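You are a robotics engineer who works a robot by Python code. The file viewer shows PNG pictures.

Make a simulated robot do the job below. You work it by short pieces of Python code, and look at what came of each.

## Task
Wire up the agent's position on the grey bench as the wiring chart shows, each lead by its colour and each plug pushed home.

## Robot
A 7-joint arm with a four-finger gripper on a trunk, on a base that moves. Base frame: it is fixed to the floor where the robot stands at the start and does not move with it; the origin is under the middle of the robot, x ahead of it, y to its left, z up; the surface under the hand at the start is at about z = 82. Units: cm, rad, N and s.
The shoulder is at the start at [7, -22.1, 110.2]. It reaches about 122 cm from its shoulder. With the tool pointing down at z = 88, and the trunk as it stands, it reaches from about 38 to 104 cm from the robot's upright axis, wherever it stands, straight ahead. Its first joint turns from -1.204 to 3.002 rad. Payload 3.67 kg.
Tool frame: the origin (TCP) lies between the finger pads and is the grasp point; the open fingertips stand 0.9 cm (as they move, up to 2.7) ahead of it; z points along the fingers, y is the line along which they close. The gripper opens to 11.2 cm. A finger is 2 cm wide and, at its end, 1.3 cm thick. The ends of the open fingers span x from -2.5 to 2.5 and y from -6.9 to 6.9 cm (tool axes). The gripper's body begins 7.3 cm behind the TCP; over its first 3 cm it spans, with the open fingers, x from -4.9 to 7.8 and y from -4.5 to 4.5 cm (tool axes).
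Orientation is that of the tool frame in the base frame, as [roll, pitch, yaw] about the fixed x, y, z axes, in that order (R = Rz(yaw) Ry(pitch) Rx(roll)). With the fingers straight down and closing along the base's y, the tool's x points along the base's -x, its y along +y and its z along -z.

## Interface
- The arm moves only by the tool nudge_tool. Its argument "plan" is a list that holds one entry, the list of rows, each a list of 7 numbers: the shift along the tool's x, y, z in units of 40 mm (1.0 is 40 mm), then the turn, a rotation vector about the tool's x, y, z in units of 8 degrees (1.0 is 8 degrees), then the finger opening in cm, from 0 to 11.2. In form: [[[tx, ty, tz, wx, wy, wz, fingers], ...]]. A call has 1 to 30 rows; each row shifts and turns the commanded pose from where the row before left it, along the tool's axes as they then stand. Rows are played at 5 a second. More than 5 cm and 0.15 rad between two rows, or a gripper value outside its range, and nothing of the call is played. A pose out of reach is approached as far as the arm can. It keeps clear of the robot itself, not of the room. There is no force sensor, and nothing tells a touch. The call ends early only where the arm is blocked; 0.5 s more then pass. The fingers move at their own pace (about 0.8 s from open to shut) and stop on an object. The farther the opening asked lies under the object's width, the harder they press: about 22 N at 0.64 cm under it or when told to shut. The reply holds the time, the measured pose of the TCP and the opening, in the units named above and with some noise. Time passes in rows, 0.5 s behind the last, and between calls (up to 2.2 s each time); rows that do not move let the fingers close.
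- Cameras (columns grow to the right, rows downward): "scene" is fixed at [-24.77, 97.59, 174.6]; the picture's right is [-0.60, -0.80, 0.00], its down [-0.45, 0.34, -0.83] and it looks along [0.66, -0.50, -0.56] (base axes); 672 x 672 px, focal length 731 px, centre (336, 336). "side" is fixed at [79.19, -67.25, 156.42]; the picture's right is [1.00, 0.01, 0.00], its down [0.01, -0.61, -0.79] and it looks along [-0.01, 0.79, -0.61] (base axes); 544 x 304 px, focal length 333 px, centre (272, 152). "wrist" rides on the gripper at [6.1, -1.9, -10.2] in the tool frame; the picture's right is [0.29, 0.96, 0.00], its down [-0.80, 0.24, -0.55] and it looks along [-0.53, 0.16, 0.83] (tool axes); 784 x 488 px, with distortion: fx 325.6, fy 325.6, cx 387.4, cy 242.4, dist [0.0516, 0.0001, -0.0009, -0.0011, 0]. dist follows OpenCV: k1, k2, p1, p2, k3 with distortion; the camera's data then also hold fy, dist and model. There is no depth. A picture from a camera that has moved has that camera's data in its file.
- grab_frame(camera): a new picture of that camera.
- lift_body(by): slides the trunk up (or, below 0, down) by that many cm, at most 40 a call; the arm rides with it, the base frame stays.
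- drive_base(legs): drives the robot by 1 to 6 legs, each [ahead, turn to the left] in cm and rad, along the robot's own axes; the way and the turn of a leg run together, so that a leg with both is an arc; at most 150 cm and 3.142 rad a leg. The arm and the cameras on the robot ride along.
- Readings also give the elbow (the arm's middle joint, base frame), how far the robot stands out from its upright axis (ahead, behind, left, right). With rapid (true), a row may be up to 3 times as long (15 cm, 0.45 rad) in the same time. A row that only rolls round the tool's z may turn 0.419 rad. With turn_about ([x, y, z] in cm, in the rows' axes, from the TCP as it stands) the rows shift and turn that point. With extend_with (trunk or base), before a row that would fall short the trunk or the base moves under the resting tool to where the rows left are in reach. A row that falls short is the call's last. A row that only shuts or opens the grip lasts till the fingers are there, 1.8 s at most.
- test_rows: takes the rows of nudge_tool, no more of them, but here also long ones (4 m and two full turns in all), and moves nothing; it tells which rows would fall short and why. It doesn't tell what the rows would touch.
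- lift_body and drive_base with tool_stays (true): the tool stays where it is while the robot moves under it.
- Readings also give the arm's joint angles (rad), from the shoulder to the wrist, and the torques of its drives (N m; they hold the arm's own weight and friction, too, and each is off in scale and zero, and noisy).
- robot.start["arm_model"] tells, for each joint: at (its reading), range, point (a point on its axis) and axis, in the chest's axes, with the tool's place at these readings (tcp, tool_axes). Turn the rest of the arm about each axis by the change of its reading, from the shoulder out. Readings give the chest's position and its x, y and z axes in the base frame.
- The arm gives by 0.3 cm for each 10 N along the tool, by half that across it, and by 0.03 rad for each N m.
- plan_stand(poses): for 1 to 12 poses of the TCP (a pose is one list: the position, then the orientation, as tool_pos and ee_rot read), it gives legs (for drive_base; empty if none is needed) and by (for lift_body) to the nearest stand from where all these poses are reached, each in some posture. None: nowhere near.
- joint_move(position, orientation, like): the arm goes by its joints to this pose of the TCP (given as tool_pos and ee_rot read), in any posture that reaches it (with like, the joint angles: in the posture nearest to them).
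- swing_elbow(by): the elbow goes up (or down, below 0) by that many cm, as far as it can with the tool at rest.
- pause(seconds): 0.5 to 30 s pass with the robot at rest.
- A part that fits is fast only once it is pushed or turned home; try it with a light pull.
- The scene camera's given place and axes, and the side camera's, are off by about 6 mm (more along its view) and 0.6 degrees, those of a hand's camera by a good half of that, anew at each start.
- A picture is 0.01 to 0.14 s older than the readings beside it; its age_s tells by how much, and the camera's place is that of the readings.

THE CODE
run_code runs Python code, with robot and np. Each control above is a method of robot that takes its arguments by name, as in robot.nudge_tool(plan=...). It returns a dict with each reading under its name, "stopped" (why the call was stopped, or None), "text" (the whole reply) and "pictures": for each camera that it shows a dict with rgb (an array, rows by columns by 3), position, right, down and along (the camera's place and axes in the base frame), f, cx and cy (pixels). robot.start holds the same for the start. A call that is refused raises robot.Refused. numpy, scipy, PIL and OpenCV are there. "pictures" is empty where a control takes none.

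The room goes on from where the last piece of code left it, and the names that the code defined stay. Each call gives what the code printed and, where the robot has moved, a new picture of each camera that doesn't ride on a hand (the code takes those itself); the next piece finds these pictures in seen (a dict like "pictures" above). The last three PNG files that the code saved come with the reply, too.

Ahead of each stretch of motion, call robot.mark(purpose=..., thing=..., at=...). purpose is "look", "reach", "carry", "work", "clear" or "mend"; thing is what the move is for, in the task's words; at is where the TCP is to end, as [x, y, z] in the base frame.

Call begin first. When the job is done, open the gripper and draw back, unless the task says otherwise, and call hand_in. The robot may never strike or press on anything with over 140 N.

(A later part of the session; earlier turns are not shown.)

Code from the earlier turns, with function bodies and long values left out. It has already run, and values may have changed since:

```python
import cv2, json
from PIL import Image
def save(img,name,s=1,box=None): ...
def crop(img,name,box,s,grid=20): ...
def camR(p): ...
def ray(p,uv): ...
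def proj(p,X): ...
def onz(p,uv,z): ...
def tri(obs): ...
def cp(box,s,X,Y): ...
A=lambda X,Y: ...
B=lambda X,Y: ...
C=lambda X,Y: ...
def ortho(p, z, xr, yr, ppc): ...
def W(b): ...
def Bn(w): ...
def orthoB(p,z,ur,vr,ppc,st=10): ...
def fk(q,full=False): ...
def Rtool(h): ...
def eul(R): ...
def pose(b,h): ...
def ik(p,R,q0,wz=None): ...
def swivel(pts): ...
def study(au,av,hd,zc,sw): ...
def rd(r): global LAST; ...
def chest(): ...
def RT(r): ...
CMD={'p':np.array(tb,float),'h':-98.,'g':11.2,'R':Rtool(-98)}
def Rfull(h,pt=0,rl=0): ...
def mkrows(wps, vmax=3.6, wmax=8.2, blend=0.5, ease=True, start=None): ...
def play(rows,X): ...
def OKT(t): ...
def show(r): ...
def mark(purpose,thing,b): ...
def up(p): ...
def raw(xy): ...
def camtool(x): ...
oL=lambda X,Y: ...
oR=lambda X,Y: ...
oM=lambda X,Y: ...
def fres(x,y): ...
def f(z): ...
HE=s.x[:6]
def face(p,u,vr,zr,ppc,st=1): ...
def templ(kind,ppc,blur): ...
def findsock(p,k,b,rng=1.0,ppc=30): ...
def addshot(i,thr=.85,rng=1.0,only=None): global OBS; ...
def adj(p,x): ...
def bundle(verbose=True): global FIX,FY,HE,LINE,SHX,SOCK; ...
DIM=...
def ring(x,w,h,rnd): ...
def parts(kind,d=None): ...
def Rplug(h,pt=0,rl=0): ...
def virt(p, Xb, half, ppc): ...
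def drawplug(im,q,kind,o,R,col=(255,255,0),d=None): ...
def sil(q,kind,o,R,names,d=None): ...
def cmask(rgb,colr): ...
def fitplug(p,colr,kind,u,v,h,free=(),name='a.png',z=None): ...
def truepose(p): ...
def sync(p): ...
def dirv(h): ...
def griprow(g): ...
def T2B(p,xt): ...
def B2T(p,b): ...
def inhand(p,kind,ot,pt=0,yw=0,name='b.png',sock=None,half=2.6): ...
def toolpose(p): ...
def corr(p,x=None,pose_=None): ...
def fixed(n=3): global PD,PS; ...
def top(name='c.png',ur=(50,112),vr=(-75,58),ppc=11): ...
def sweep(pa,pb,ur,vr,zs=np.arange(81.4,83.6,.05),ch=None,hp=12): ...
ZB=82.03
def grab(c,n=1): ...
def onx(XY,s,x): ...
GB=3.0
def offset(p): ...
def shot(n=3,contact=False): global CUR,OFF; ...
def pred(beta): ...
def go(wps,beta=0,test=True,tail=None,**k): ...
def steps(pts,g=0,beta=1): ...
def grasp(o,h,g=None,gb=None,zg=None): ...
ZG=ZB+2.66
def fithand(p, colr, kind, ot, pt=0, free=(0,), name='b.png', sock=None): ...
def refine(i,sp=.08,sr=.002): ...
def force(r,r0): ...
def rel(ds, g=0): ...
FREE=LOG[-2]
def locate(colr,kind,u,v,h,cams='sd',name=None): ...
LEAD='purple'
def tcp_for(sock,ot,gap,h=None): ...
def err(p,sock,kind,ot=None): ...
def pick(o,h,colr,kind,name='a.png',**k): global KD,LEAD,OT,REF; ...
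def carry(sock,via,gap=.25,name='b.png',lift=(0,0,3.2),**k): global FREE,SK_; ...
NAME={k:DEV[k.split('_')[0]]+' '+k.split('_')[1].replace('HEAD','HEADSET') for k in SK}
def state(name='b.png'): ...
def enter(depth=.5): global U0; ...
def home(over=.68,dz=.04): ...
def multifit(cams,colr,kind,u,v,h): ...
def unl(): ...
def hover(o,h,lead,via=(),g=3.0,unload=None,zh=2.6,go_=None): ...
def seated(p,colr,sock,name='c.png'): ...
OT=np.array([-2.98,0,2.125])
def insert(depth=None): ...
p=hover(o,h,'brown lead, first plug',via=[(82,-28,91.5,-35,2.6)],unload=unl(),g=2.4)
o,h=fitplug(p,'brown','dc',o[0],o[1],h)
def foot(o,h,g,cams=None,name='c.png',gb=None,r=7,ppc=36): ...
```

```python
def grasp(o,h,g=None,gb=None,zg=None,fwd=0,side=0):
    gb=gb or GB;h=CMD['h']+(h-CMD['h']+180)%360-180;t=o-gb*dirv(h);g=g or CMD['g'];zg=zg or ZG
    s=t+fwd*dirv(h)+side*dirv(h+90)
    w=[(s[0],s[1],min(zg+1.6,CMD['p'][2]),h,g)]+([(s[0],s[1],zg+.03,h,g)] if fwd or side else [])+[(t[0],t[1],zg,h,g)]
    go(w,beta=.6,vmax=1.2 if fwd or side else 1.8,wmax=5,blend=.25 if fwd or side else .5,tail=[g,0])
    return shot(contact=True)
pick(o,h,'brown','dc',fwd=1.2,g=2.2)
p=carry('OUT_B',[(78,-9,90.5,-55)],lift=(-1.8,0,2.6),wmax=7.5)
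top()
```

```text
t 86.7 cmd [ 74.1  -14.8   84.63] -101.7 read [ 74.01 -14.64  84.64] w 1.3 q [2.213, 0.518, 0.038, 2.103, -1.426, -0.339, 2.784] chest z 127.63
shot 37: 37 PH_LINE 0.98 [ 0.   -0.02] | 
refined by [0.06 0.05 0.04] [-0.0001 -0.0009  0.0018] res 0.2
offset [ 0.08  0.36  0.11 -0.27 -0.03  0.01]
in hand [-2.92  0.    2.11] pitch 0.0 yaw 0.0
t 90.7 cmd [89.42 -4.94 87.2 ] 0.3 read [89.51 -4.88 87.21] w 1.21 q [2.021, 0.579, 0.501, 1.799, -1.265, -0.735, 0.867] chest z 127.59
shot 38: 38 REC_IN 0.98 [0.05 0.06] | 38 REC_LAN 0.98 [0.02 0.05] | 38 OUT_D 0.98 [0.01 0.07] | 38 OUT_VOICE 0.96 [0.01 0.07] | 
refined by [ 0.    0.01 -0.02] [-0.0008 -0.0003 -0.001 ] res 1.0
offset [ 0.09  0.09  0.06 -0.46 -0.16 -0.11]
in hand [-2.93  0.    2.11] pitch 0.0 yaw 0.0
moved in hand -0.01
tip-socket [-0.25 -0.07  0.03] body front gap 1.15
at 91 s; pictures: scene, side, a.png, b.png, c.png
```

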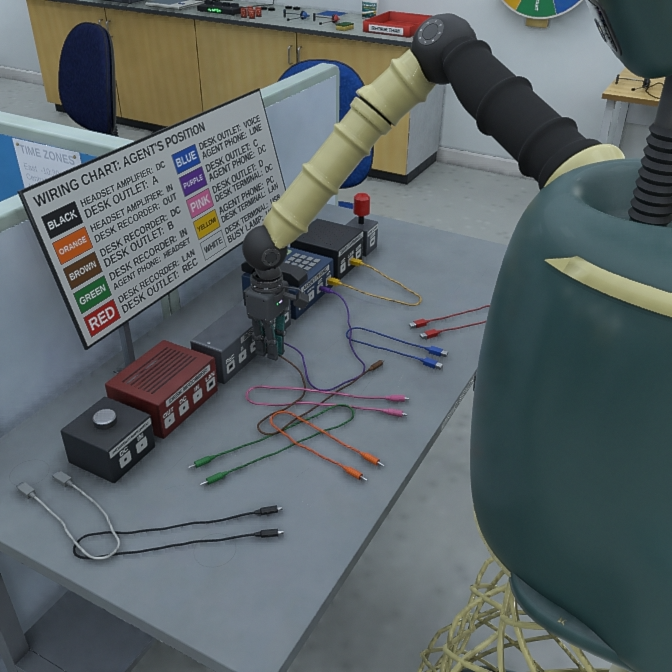

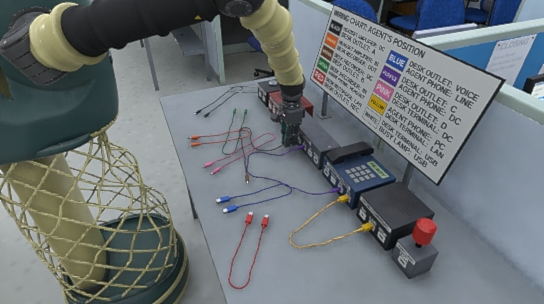

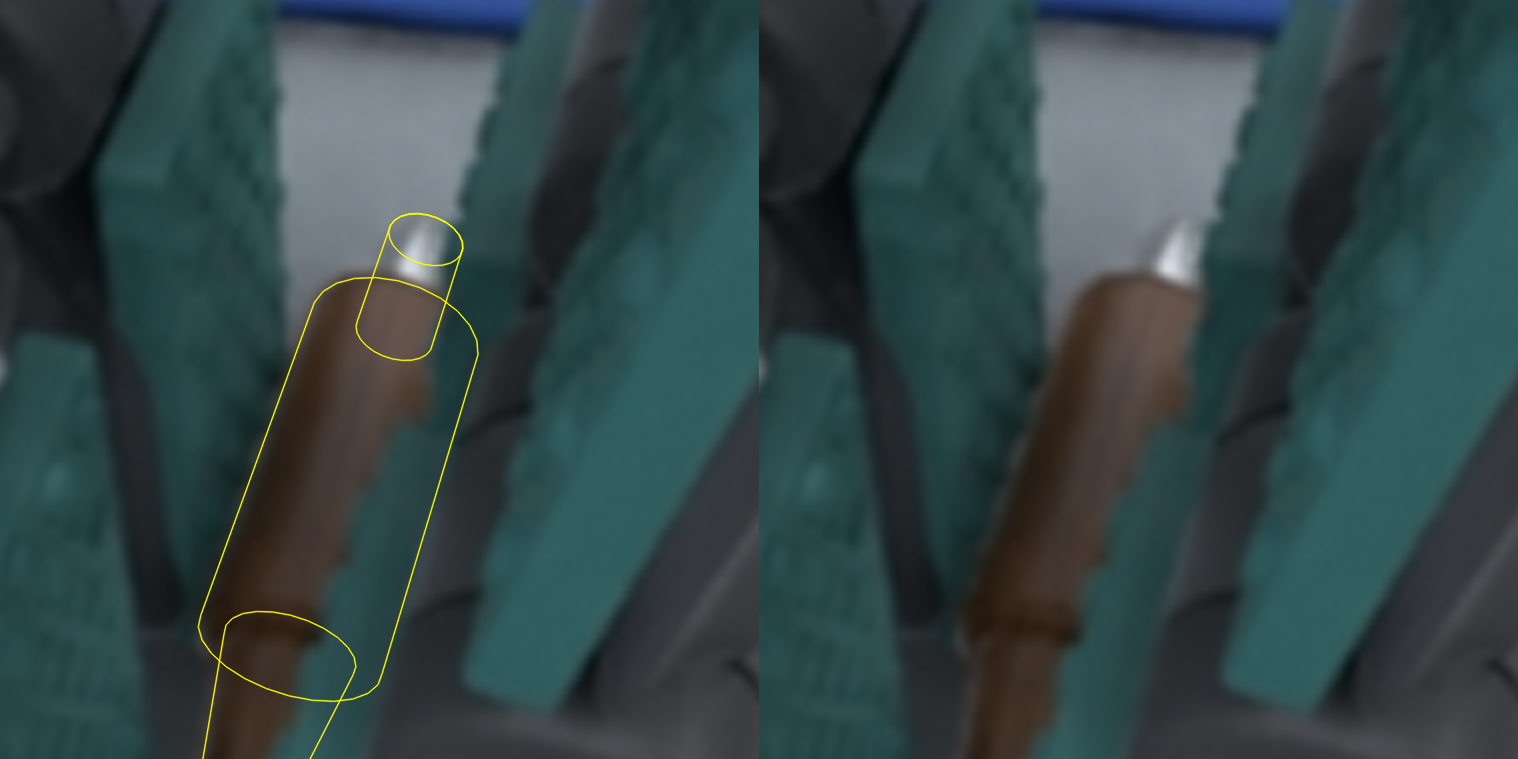

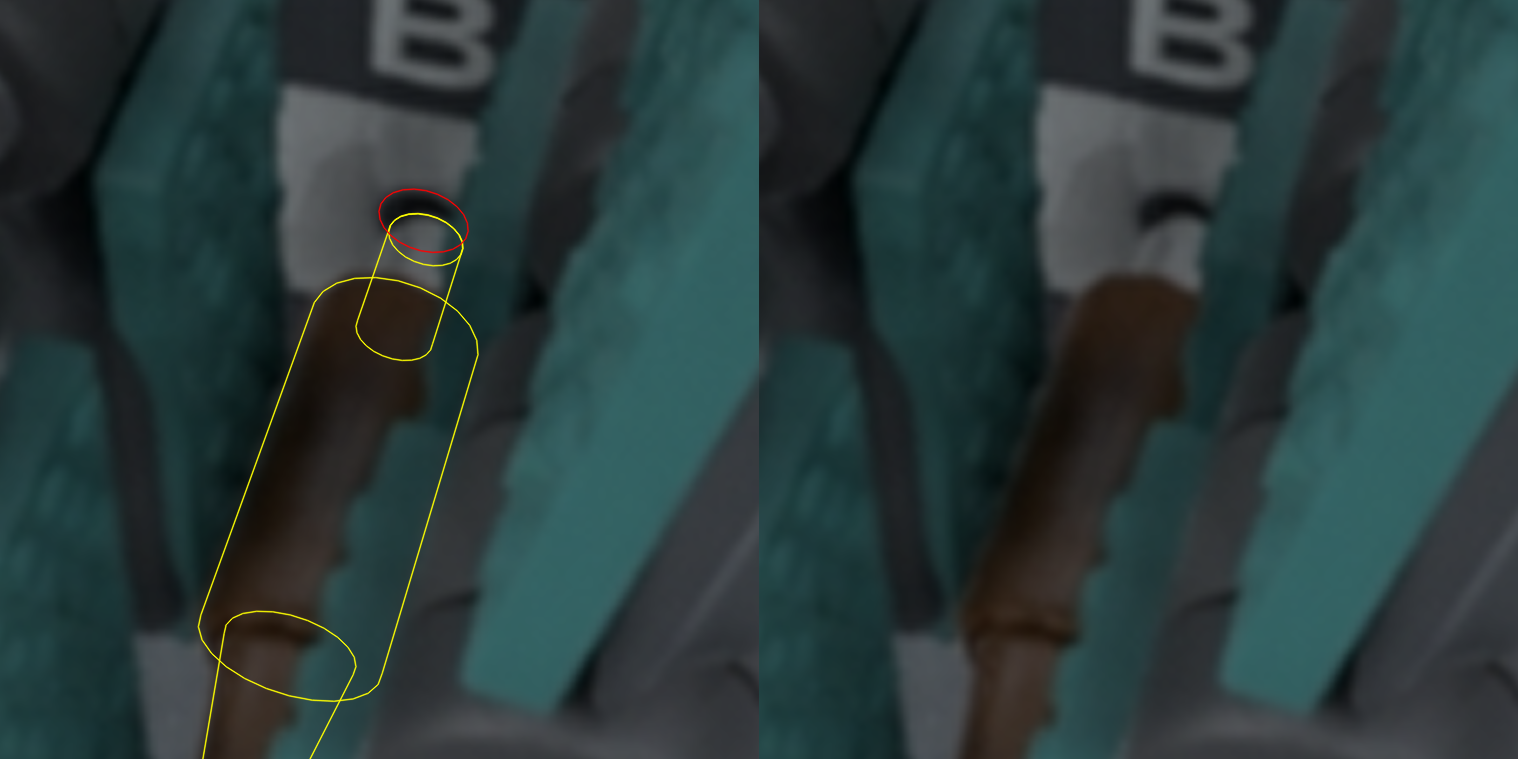

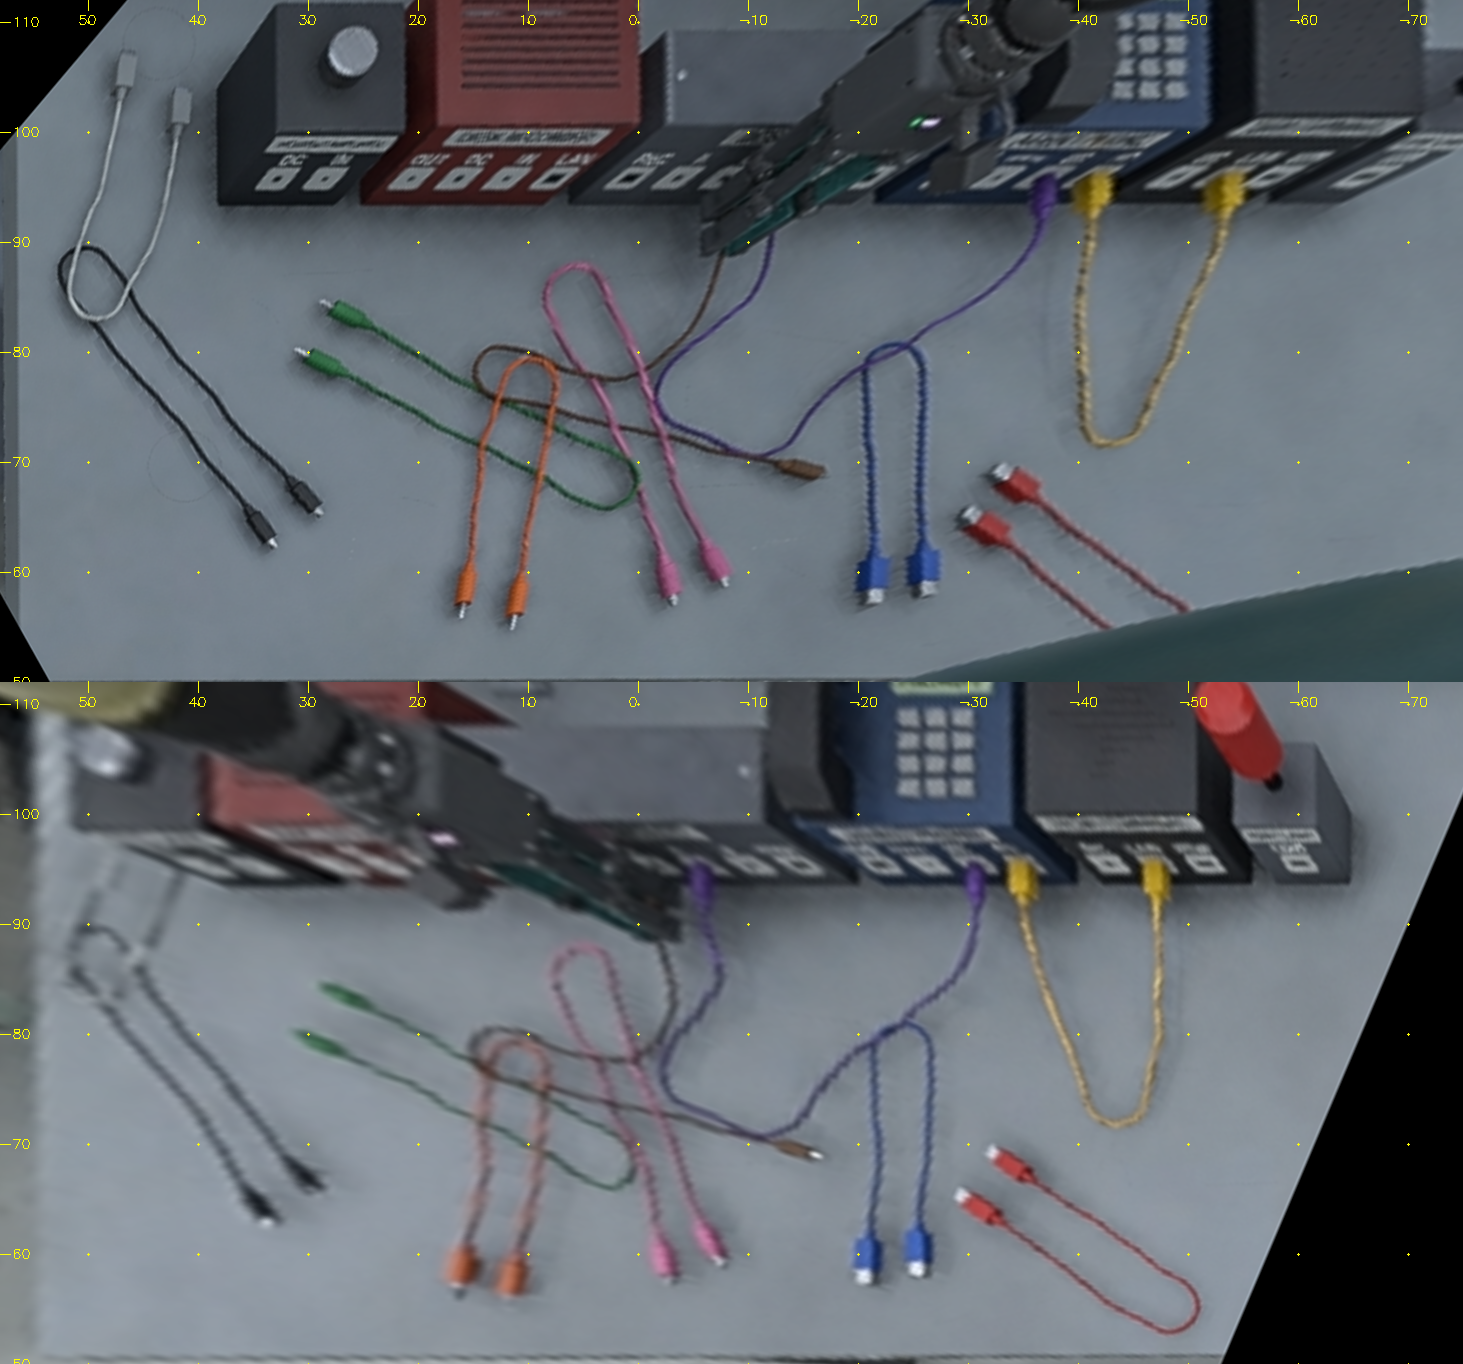

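```python
res=insert()
if res and res[0]<.2:
    u=unl();rel([(-u*.6,0,0),(-u*.4-.1,0,-.02),(-.12,0,0)]);state('c.png')
```

```text
tip-socket [-0.25 -0.07  0.03] body front gap 1.15
t 91.7 cmd [90.18 -4.87 87.17] 0.3 read [90.06 -4.8  87.15] w 1.21 q [2.014, 0.569, 0.508, 1.778, -1.246, -0.75, 0.853] chest z 127.64
shot 39: 39 REC_IN 0.98 [0.06 0.  ] | 39 REC_LAN 0.98 [-0. -0.] | 39 OUT_D 0.98 [-0.07  0.05] | 39 OUT_VOICE 0.95 [-0.06  0.05] | 
refined by [0.01 0.06 0.02] [-0.0008 -0.0005 -0.002 ] res 1.4
offset [-0.11  0.1   0.11 -0.45  0.24  0.35]
in hand [-2.94  0.    2.11] pitch 0.0 yaw 0.0
   => gap 0.59  side 0.00  up 0.03  slip -0.02  w 1.21 F [ 7.6  4.1 -3.4]
t 92.9 cmd [91.26 -4.87 87.21] 0.3 read [90.55 -4.89 87.35] w 1.21 q [1.997, 0.572, 0.529, 1.752, -1.229, -0.78, 0.824] chest z 127.65
shot 40: 40 REC_IN 0.98 [ 0.19 -0.03] | 40 REC_LAN 0.98 [ 0.14 -0.03] | 40 OUT_D 0.99 [0.13 0.04] | 40 OUT_VOICE 0.93 [0.14 0.03] | 
refined by [ 0.03 -0.01 -0.01] [-0.0009 -0.0005 -0.0023] res 0.8
offset [-0.62  0.11  0.12 -0.34  1.2   0.47]
in hand [-2.9   0.    2.11] pitch 0.0 yaw 0.0
   => gap 0.10  side 0.01  up 0.03  slip 0.02  w 1.21 F [26.   4.  -6.3]
t 93.8 cmd [90.34 -4.87 87.19] 0.3 read [90.61 -4.91 87.14] w 1.21 q [2.007, 0.576, 0.517, 1.77, -1.25, -0.752, 0.845] chest z 127.65
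shot 41: 41 REC_IN 0.98 [0.09 0.01] | 41 REC_LAN 0.97 [0.03 0.02] | 41 OUT_D 0.99 [0.02 0.09] | 
refined by [-0.01  0.05  0.01] [-0.0001 -0.0001 -0.0022] res 1.2
offset [ 0.27  0.07  0.06 -0.3   0.06  0.07]
in hand [-2.9   0.    2.11] pitch 0.0 yaw 0.0
   => gap 0.10  side -0.01  up 0.00  slip 0.02  w 1.21 F [-2.8  0.6  0.9]
at 94 s; pictures: scene, side, a.png, b.png, c.png
```

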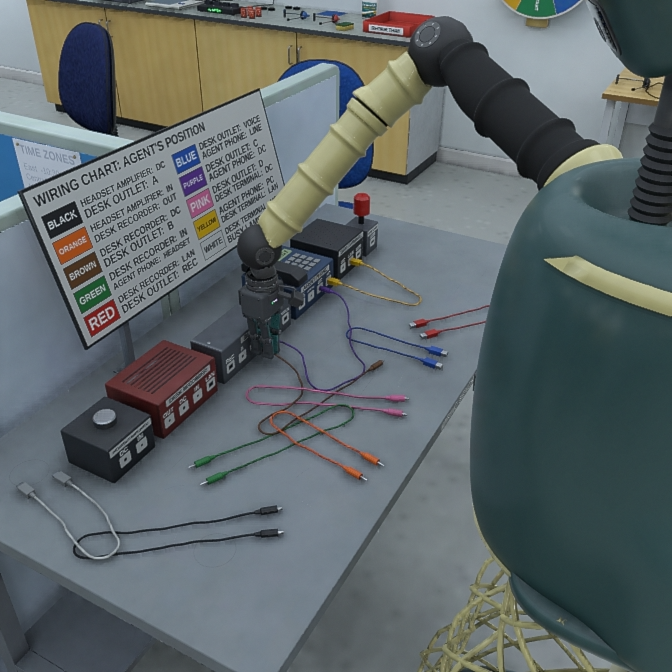

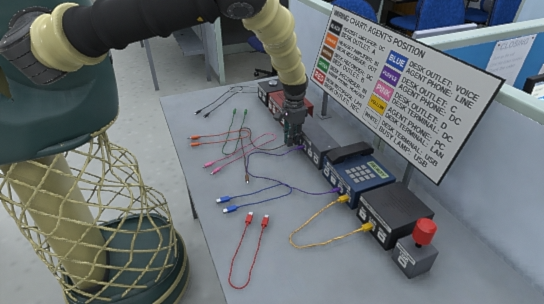

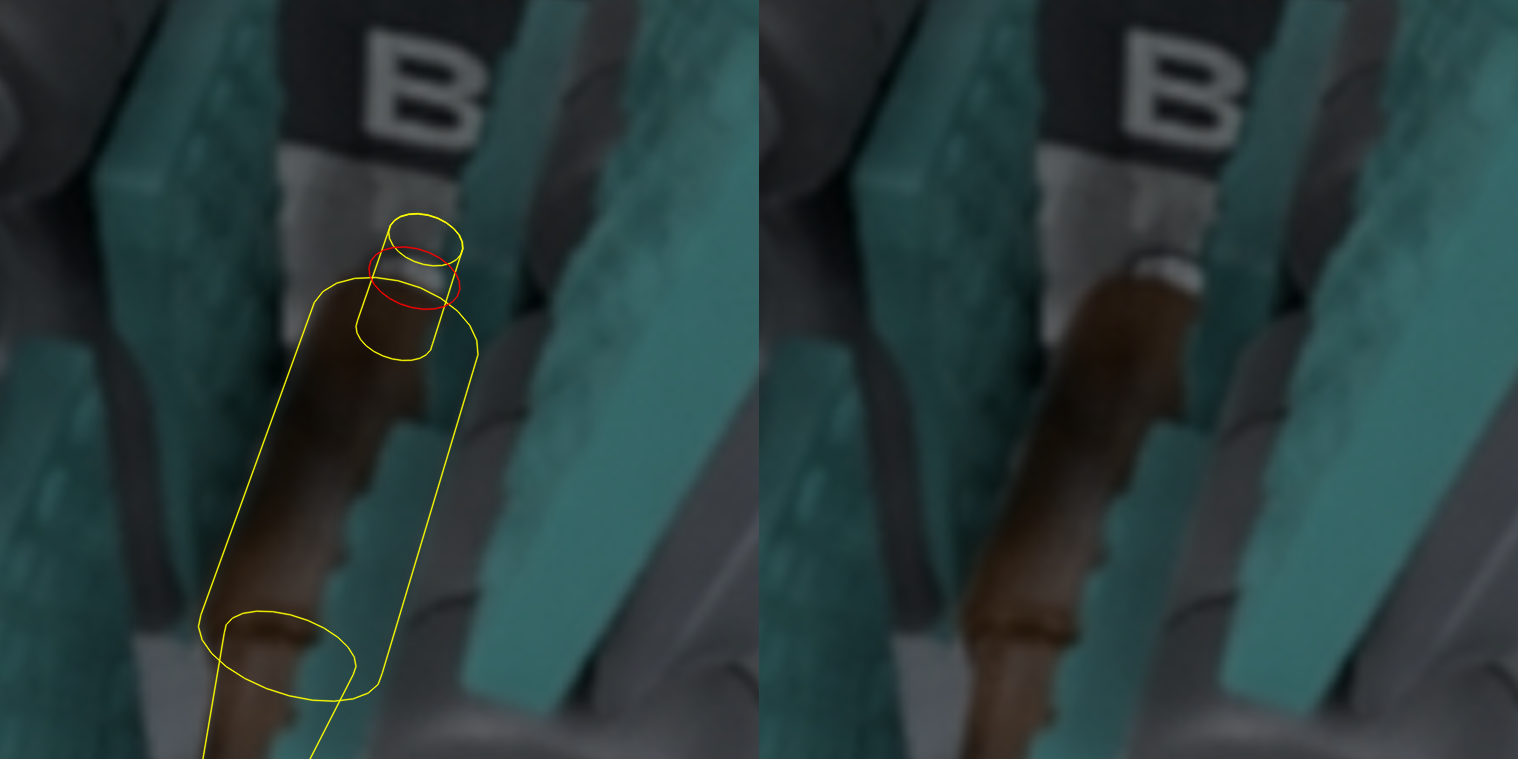

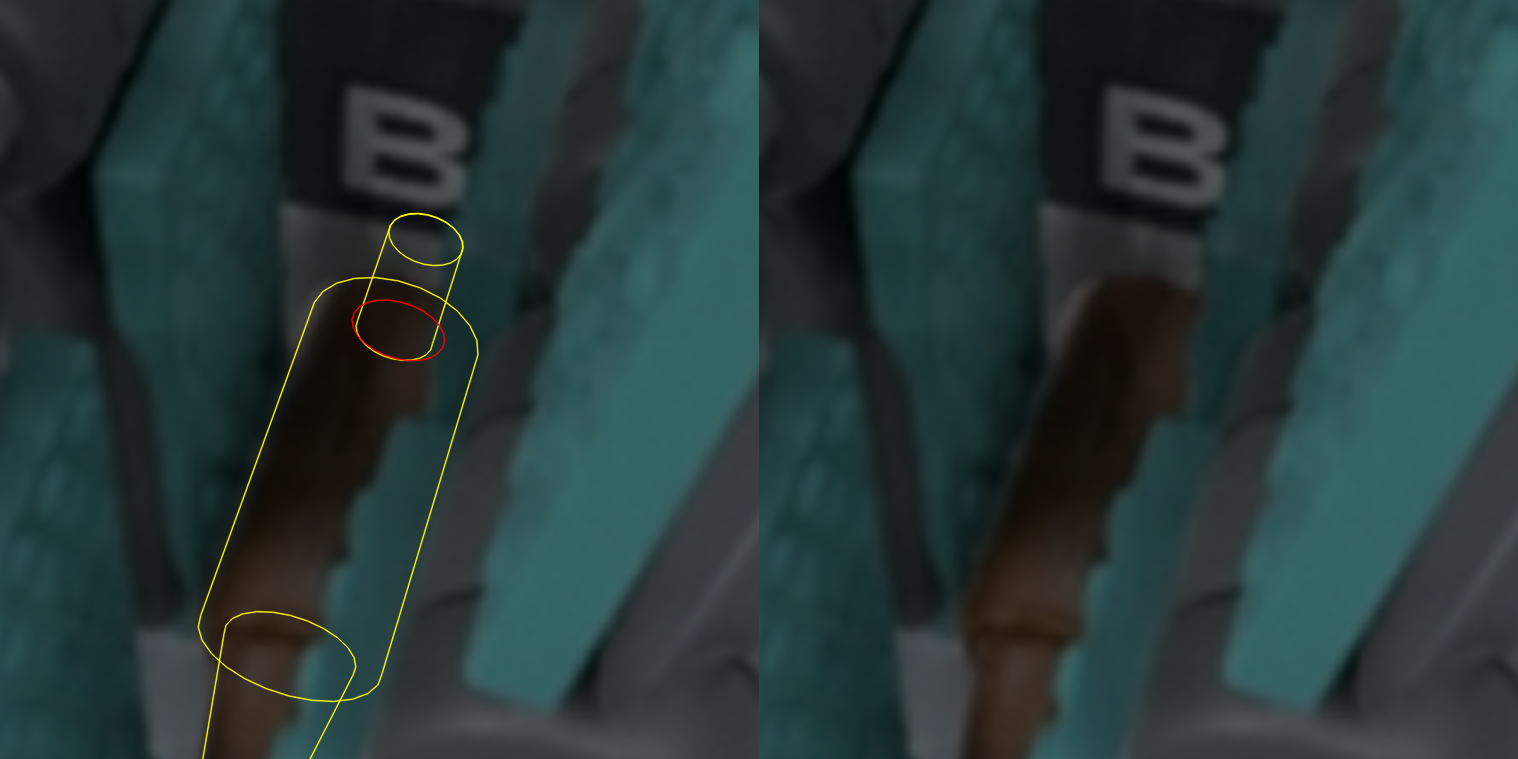

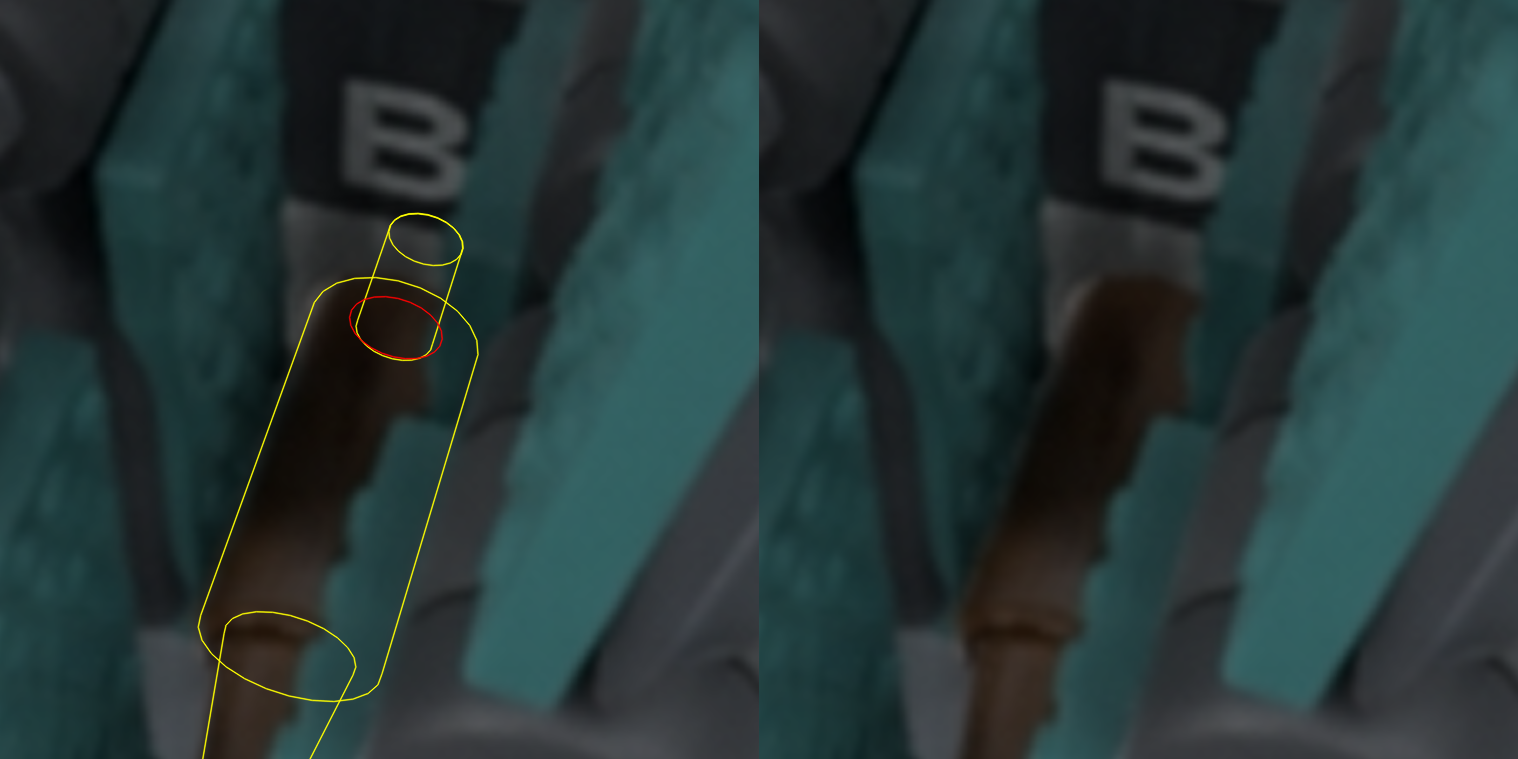

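```python
bundle(False);HS=np.degrees(np.arctan(-LINE[1]));print(HE.round(3),LINE.round(4))
def hover(o,h,lead,via=(),g=3.0,unload=None,zh=2.6,go_=None,**k):
    t=o-GB*dirv(h)
    if unload is not None:
        go_=go_ or DIM[KD]['w']+1.1
        c=CMD['p'].copy();mark('clear',LEAD+' plug',(c[0]-2,c[1],c[2]+3))
        rel(([(-unload,0,0,0)] if abs(unload)>.05 else [])+[(0,0,0,go_)]);c=CMD['p']+pred(0)[:3]
        via=[(c[0]-.8,c[1],c[2]+2.6,CMD['h']+pred(0)[3],go_)]+list(via)
    mark('reach',lead,(t[0],t[1],ZG))
    go(list(via)+[(t[0],t[1],ZG+zh+2.2,h,g),(t[0],t[1],ZG+zh,h,g)],**k)
    return shot()
o,h=locate('pink','dc',60,-7.5,196)
t=o-GB*dirv(h);print(robot.test_rows(plan=[mkrows([(88,-5,91,0,2.4),(t[0],t[1],89.5,h,3),(t[0],t[1],ZG,h,3)],wmax=10)[0]])['text'])
p=hover(o,h,'pink lead, first plug',via=[(84,-5.5,91.5,25,2.6)],unload=0,g=3.0,wmax=8.4)
o,h=fitplug(p,'pink','dc',o[0],o[1],h);save(up(p),'b.png',1.5)
```

```text
[ 0.257  0.029  0.104 -0.     0.002  0.004] [ 9.35941e+01 -2.20000e-03  8.50617e+01]
pink front [59.51 -7.29 82.63] h 207.7 fill 0.99 {}
pink front [59.84 -7.36 82.63] h 204.5 fill 0.88 {}
every row is in reach
t 94.4 cmd [90.34 -4.87 87.19] 0.3 read [90.58 -4.79 87.25] w 2.3 q [2.007, 0.574, 0.517, 1.77, -1.25, -0.75, 0.845] chest z 127.65
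t 100.3 cmd [62.26 -6.15 87.24] 206.2 read [62.49 -5.78 87.2 ] w 2.97 q [2.176, 0.749, 0.286, 2.405, -1.918, -0.707, -2.084] chest z 127.59
shot 42: 
offset [ 0.32  0.34 -0.03  0.03 -0.37 -0.09]
pink front [59.65 -7.28 82.63] h 206.1 fill 0.99 {}
at 100 s; pictures: scene, side, a.png, b.png
```

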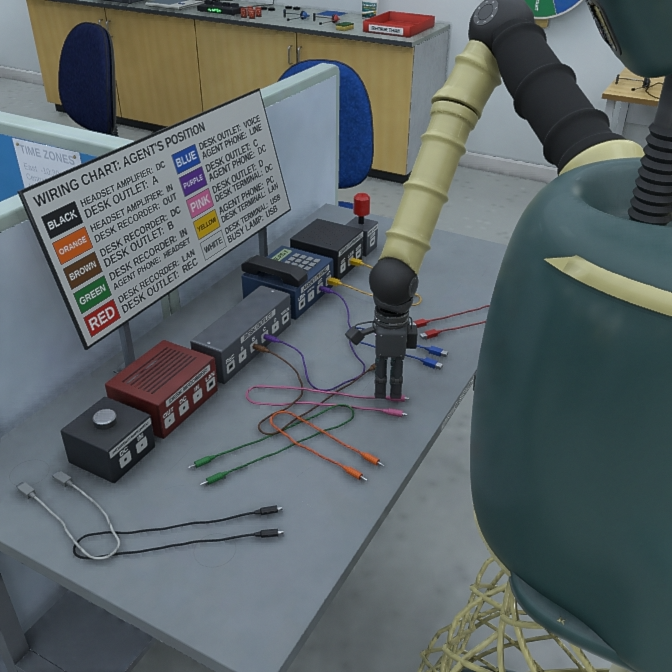

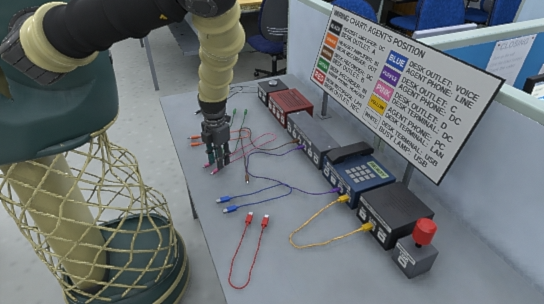

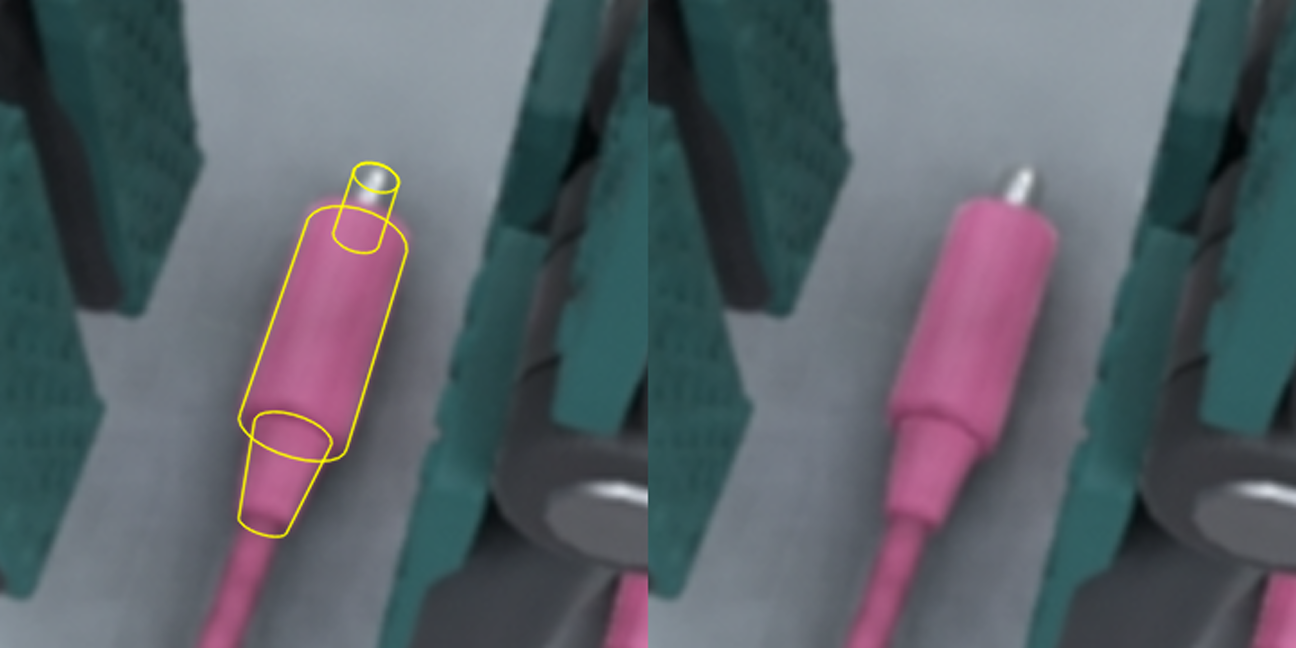

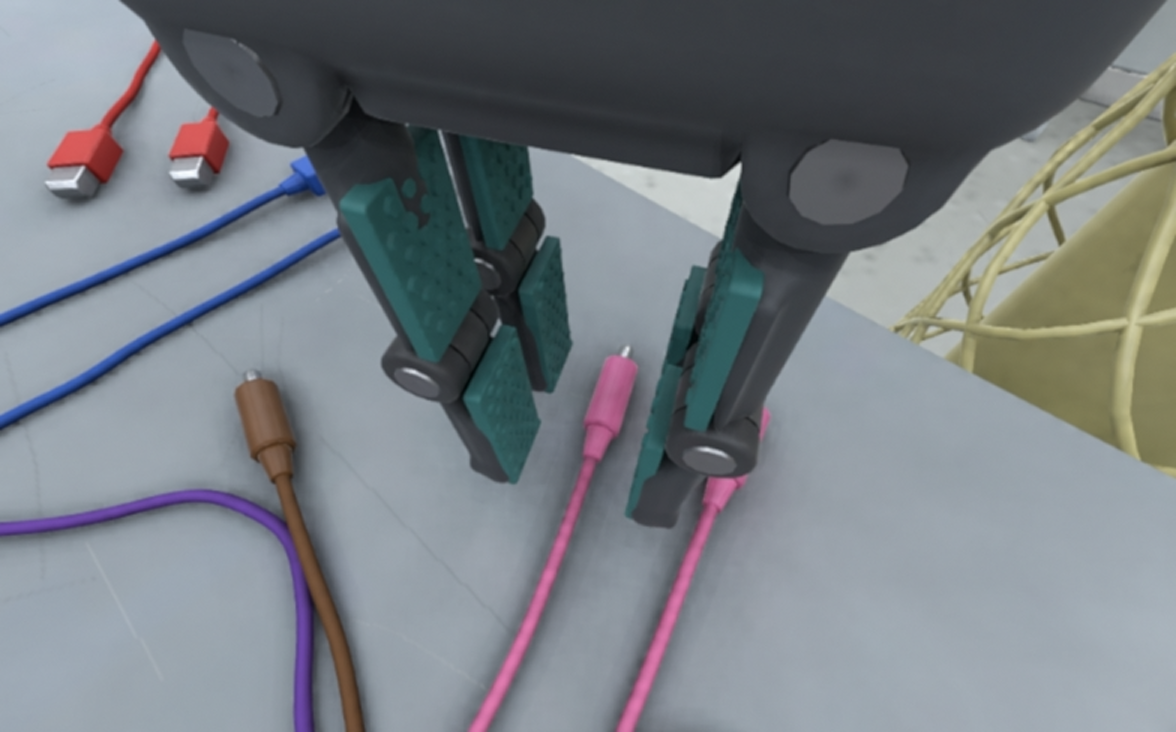

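```python
pick(o,h,'pink','dc')
def carry(sock,via,gap=.25,name='b.png',lift=(0,0,3.2),dh=0,**k):
    global FREE,SK_
    SK_=sock;t=tcp_for(sock,OT,DIM[KD]['nl']+gap);c=CMD['p']+pred(0)[:3]
    mark('carry',LEAD+' plug to '+NAME[sock],tcp_for(sock,OT,0));H=HS+.15
    go([(*(c+lift),CMD['h']+dh,0)]+[tuple(v)+(0,) for v in via]+[(t[0]-2.2,t[1],t[2]+.05,H,0),(t[0]-.7,t[1],t[2],H,0),(*t,H,0)],tail=[0],**k)
    p=shot();FREE=LAST;o2=fithand(p,LEAD,KD,OT,sock=sock,name=name);print('moved in hand',round(o2[0]-OT[0],2));err(p,sock,KD);return p
p=carry('OUT_D',[(67,-7,95,140),(77,-10.5,95.5,60)],dh=-6,wmax=8.4)
top()
```

```text
t 102.3 cmd [62.1  -6.25 84.69] 206.1 read [62.31 -6.11 84.66] w 1.26 q [2.115, 0.752, 0.29, 2.386, -1.995, -0.696, -2.032] chest z 127.75
shot 43: 
offset [ 0.27  0.2   0.09 -0.06 -0.08 -0.01]
in hand [-3.04  0.    2.15] pitch 0.0 yaw 0.0
t 108.1 cmd [ 89.31 -13.42  87.21] 0.4 read [ 89.3  -13.27  87.29] w 1.3 q [2.049, 0.693, 0.45, 1.77, -1.25, -0.756, 0.705] chest z 127.79
shot 44: 44 OUT_REC 0.97 [ 0.09 -0.09] | 44 OUT_A 0.98 [ 0.1  -0.09] | 44 PH_LINE 0.99 [-0.04 -0.1 ] | 
refined by [ 0.09 -0.02  0.06] [ 0.0006 -0.0002  0.0005] res 0.7
offset [ 0.14  0.14  0.17  0.1   0.12 -0.08]
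in hand [-3.11  0.    2.15] pitch 0.0 yaw 0.0
moved in hand -0.07
tip-socket [-0.24 -0.03  0.12] body front gap 1.14
at 108 s; pictures: scene, side, a.png, b.png, c.png
```

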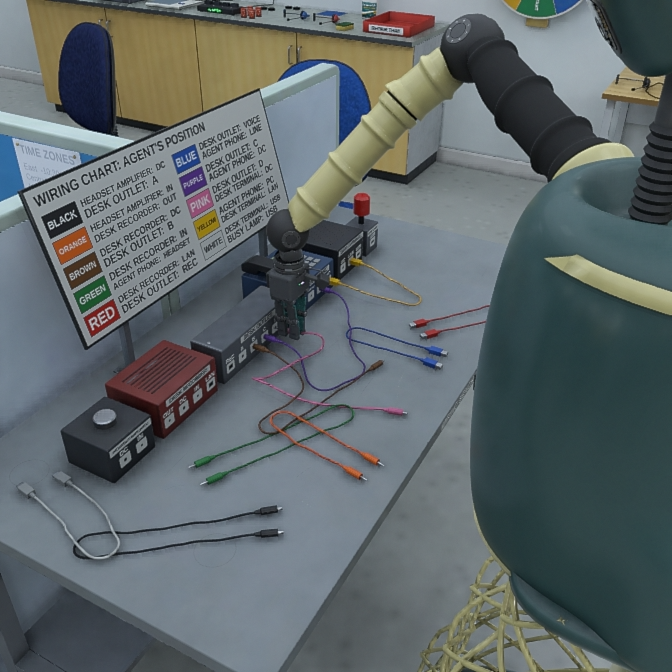

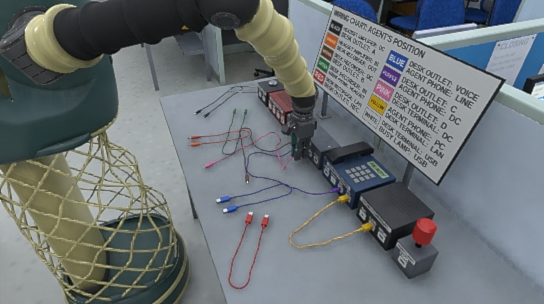

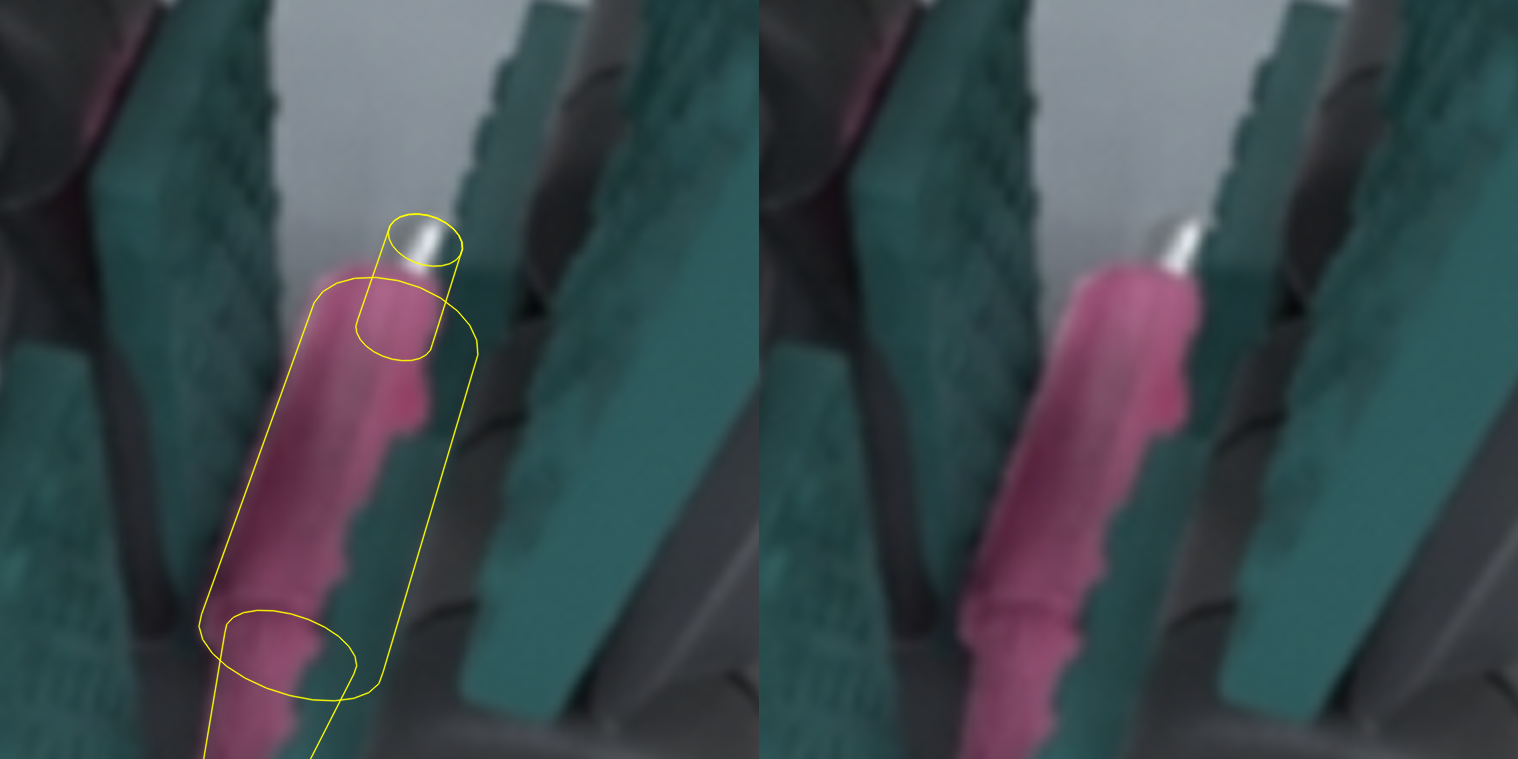

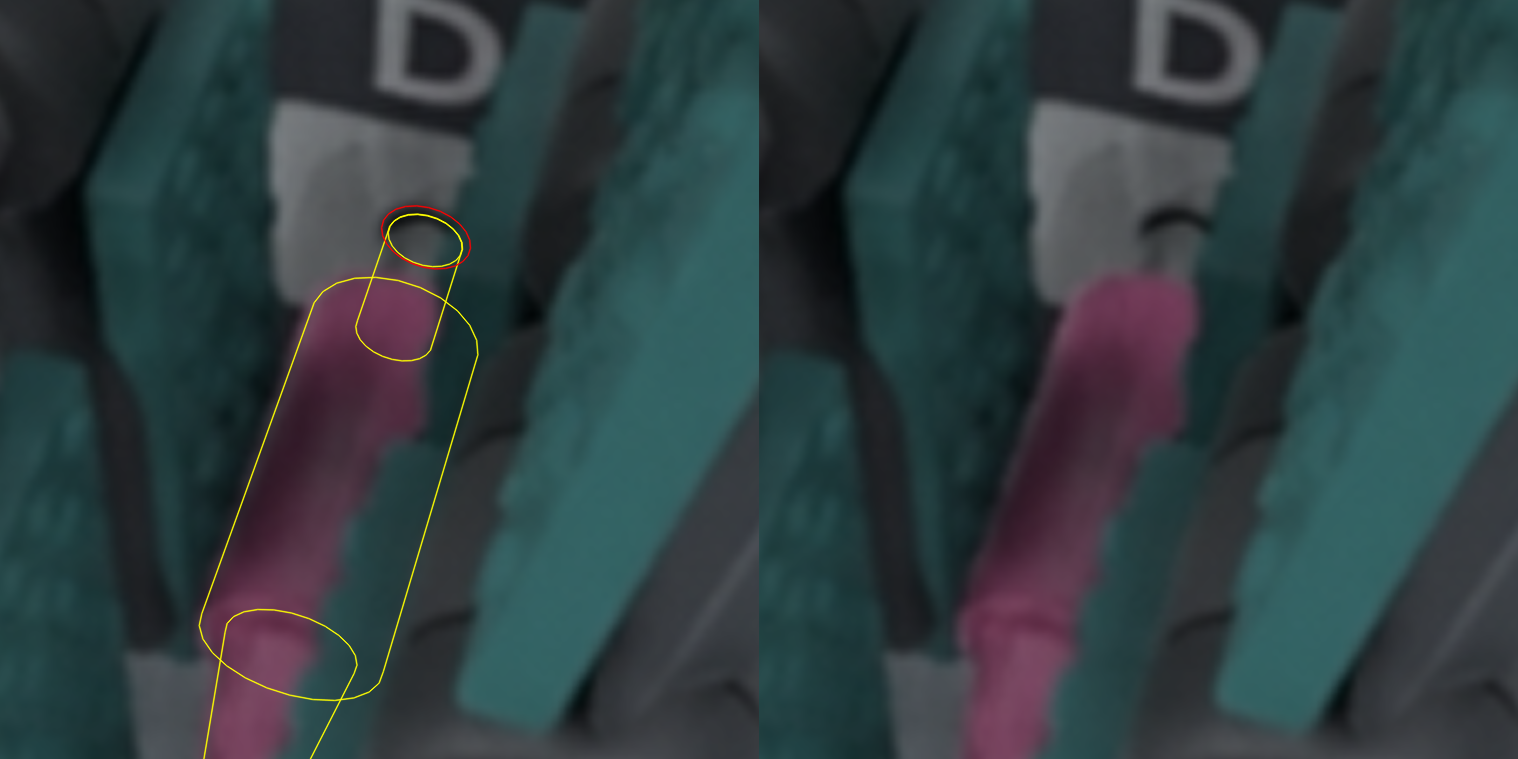

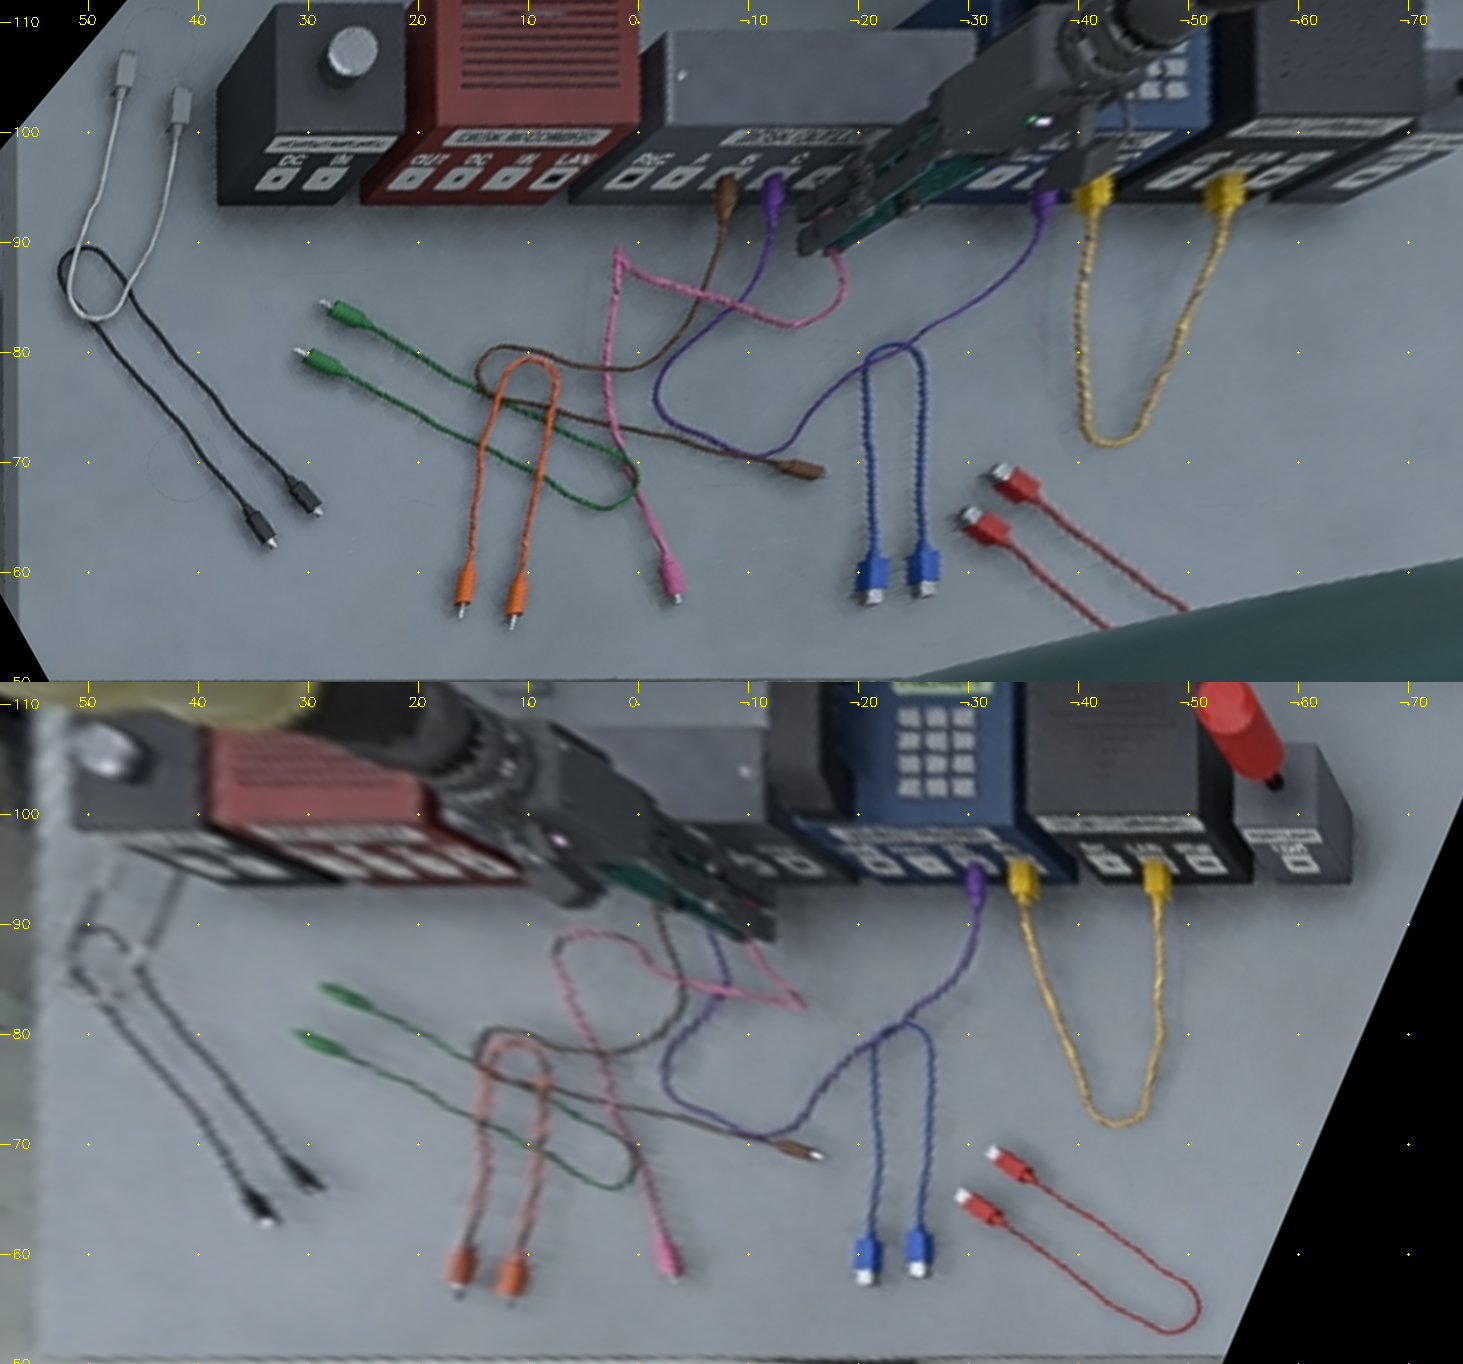

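```python
OT[0]=-3.11
res=insert()
```

```text
tip-socket [-0.17 -0.03  0.12] body front gap 1.07
t 109.1 cmd [ 89.98 -13.39  87.1 ] 0.4 read [ 89.87 -13.27  87.25] w 1.2 q [2.042, 0.686, 0.454, 1.754, -1.239, -0.757, 0.702] chest z 127.7
shot 45: 45 OUT_REC 0.97 [-0.06 -0.02] | 45 OUT_A 0.98 [-0.03 -0.02] | 45 PH_LINE 0.99 [-0.01 -0.04] | 
refined by [0.01 0.01 0.07] [0.001  0.0001 0.0012] res 0.6
offset [-0.06  0.15  0.27 -0.1   0.08  0.03]
in hand [-3.11  0.    2.15] pitch 0.0 yaw 0.0
   => gap 0.60  side -0.01  up 0.10  slip 0.00  w 1.20 F [ 9.2  3.1 -4. ]
t 110.2 cmd [ 91.06 -13.39  87.14] 0.4 read [ 90.37 -13.21  87.27] w 1.2 q [2.028, 0.684, 0.469, 1.733, -1.225, -0.78, 0.682] chest z 127.72
shot 46: 46 OUT_REC 0.96 [ 0.2  -0.12] | 46 OUT_A 0.98 [ 0.18 -0.12] | 46 PH_LINE 0.99 [-0.03 -0.14] | 
refined by [ 0.08 -0.05  0.03] [-0.0002 -0.0004  0.0004] res 0.5
offset [-0.6   0.15  0.17 -0.03  0.7   0.12]
in hand [-3.06  0.    2.15] pitch 0.0 yaw 0.0
   => gap 0.13  side -0.01  up 0.00  slip 0.05  w 1.20 F [22.2  1.2 -5.2]
at 110 s; pictures: scene, side, a.png, b.png
```

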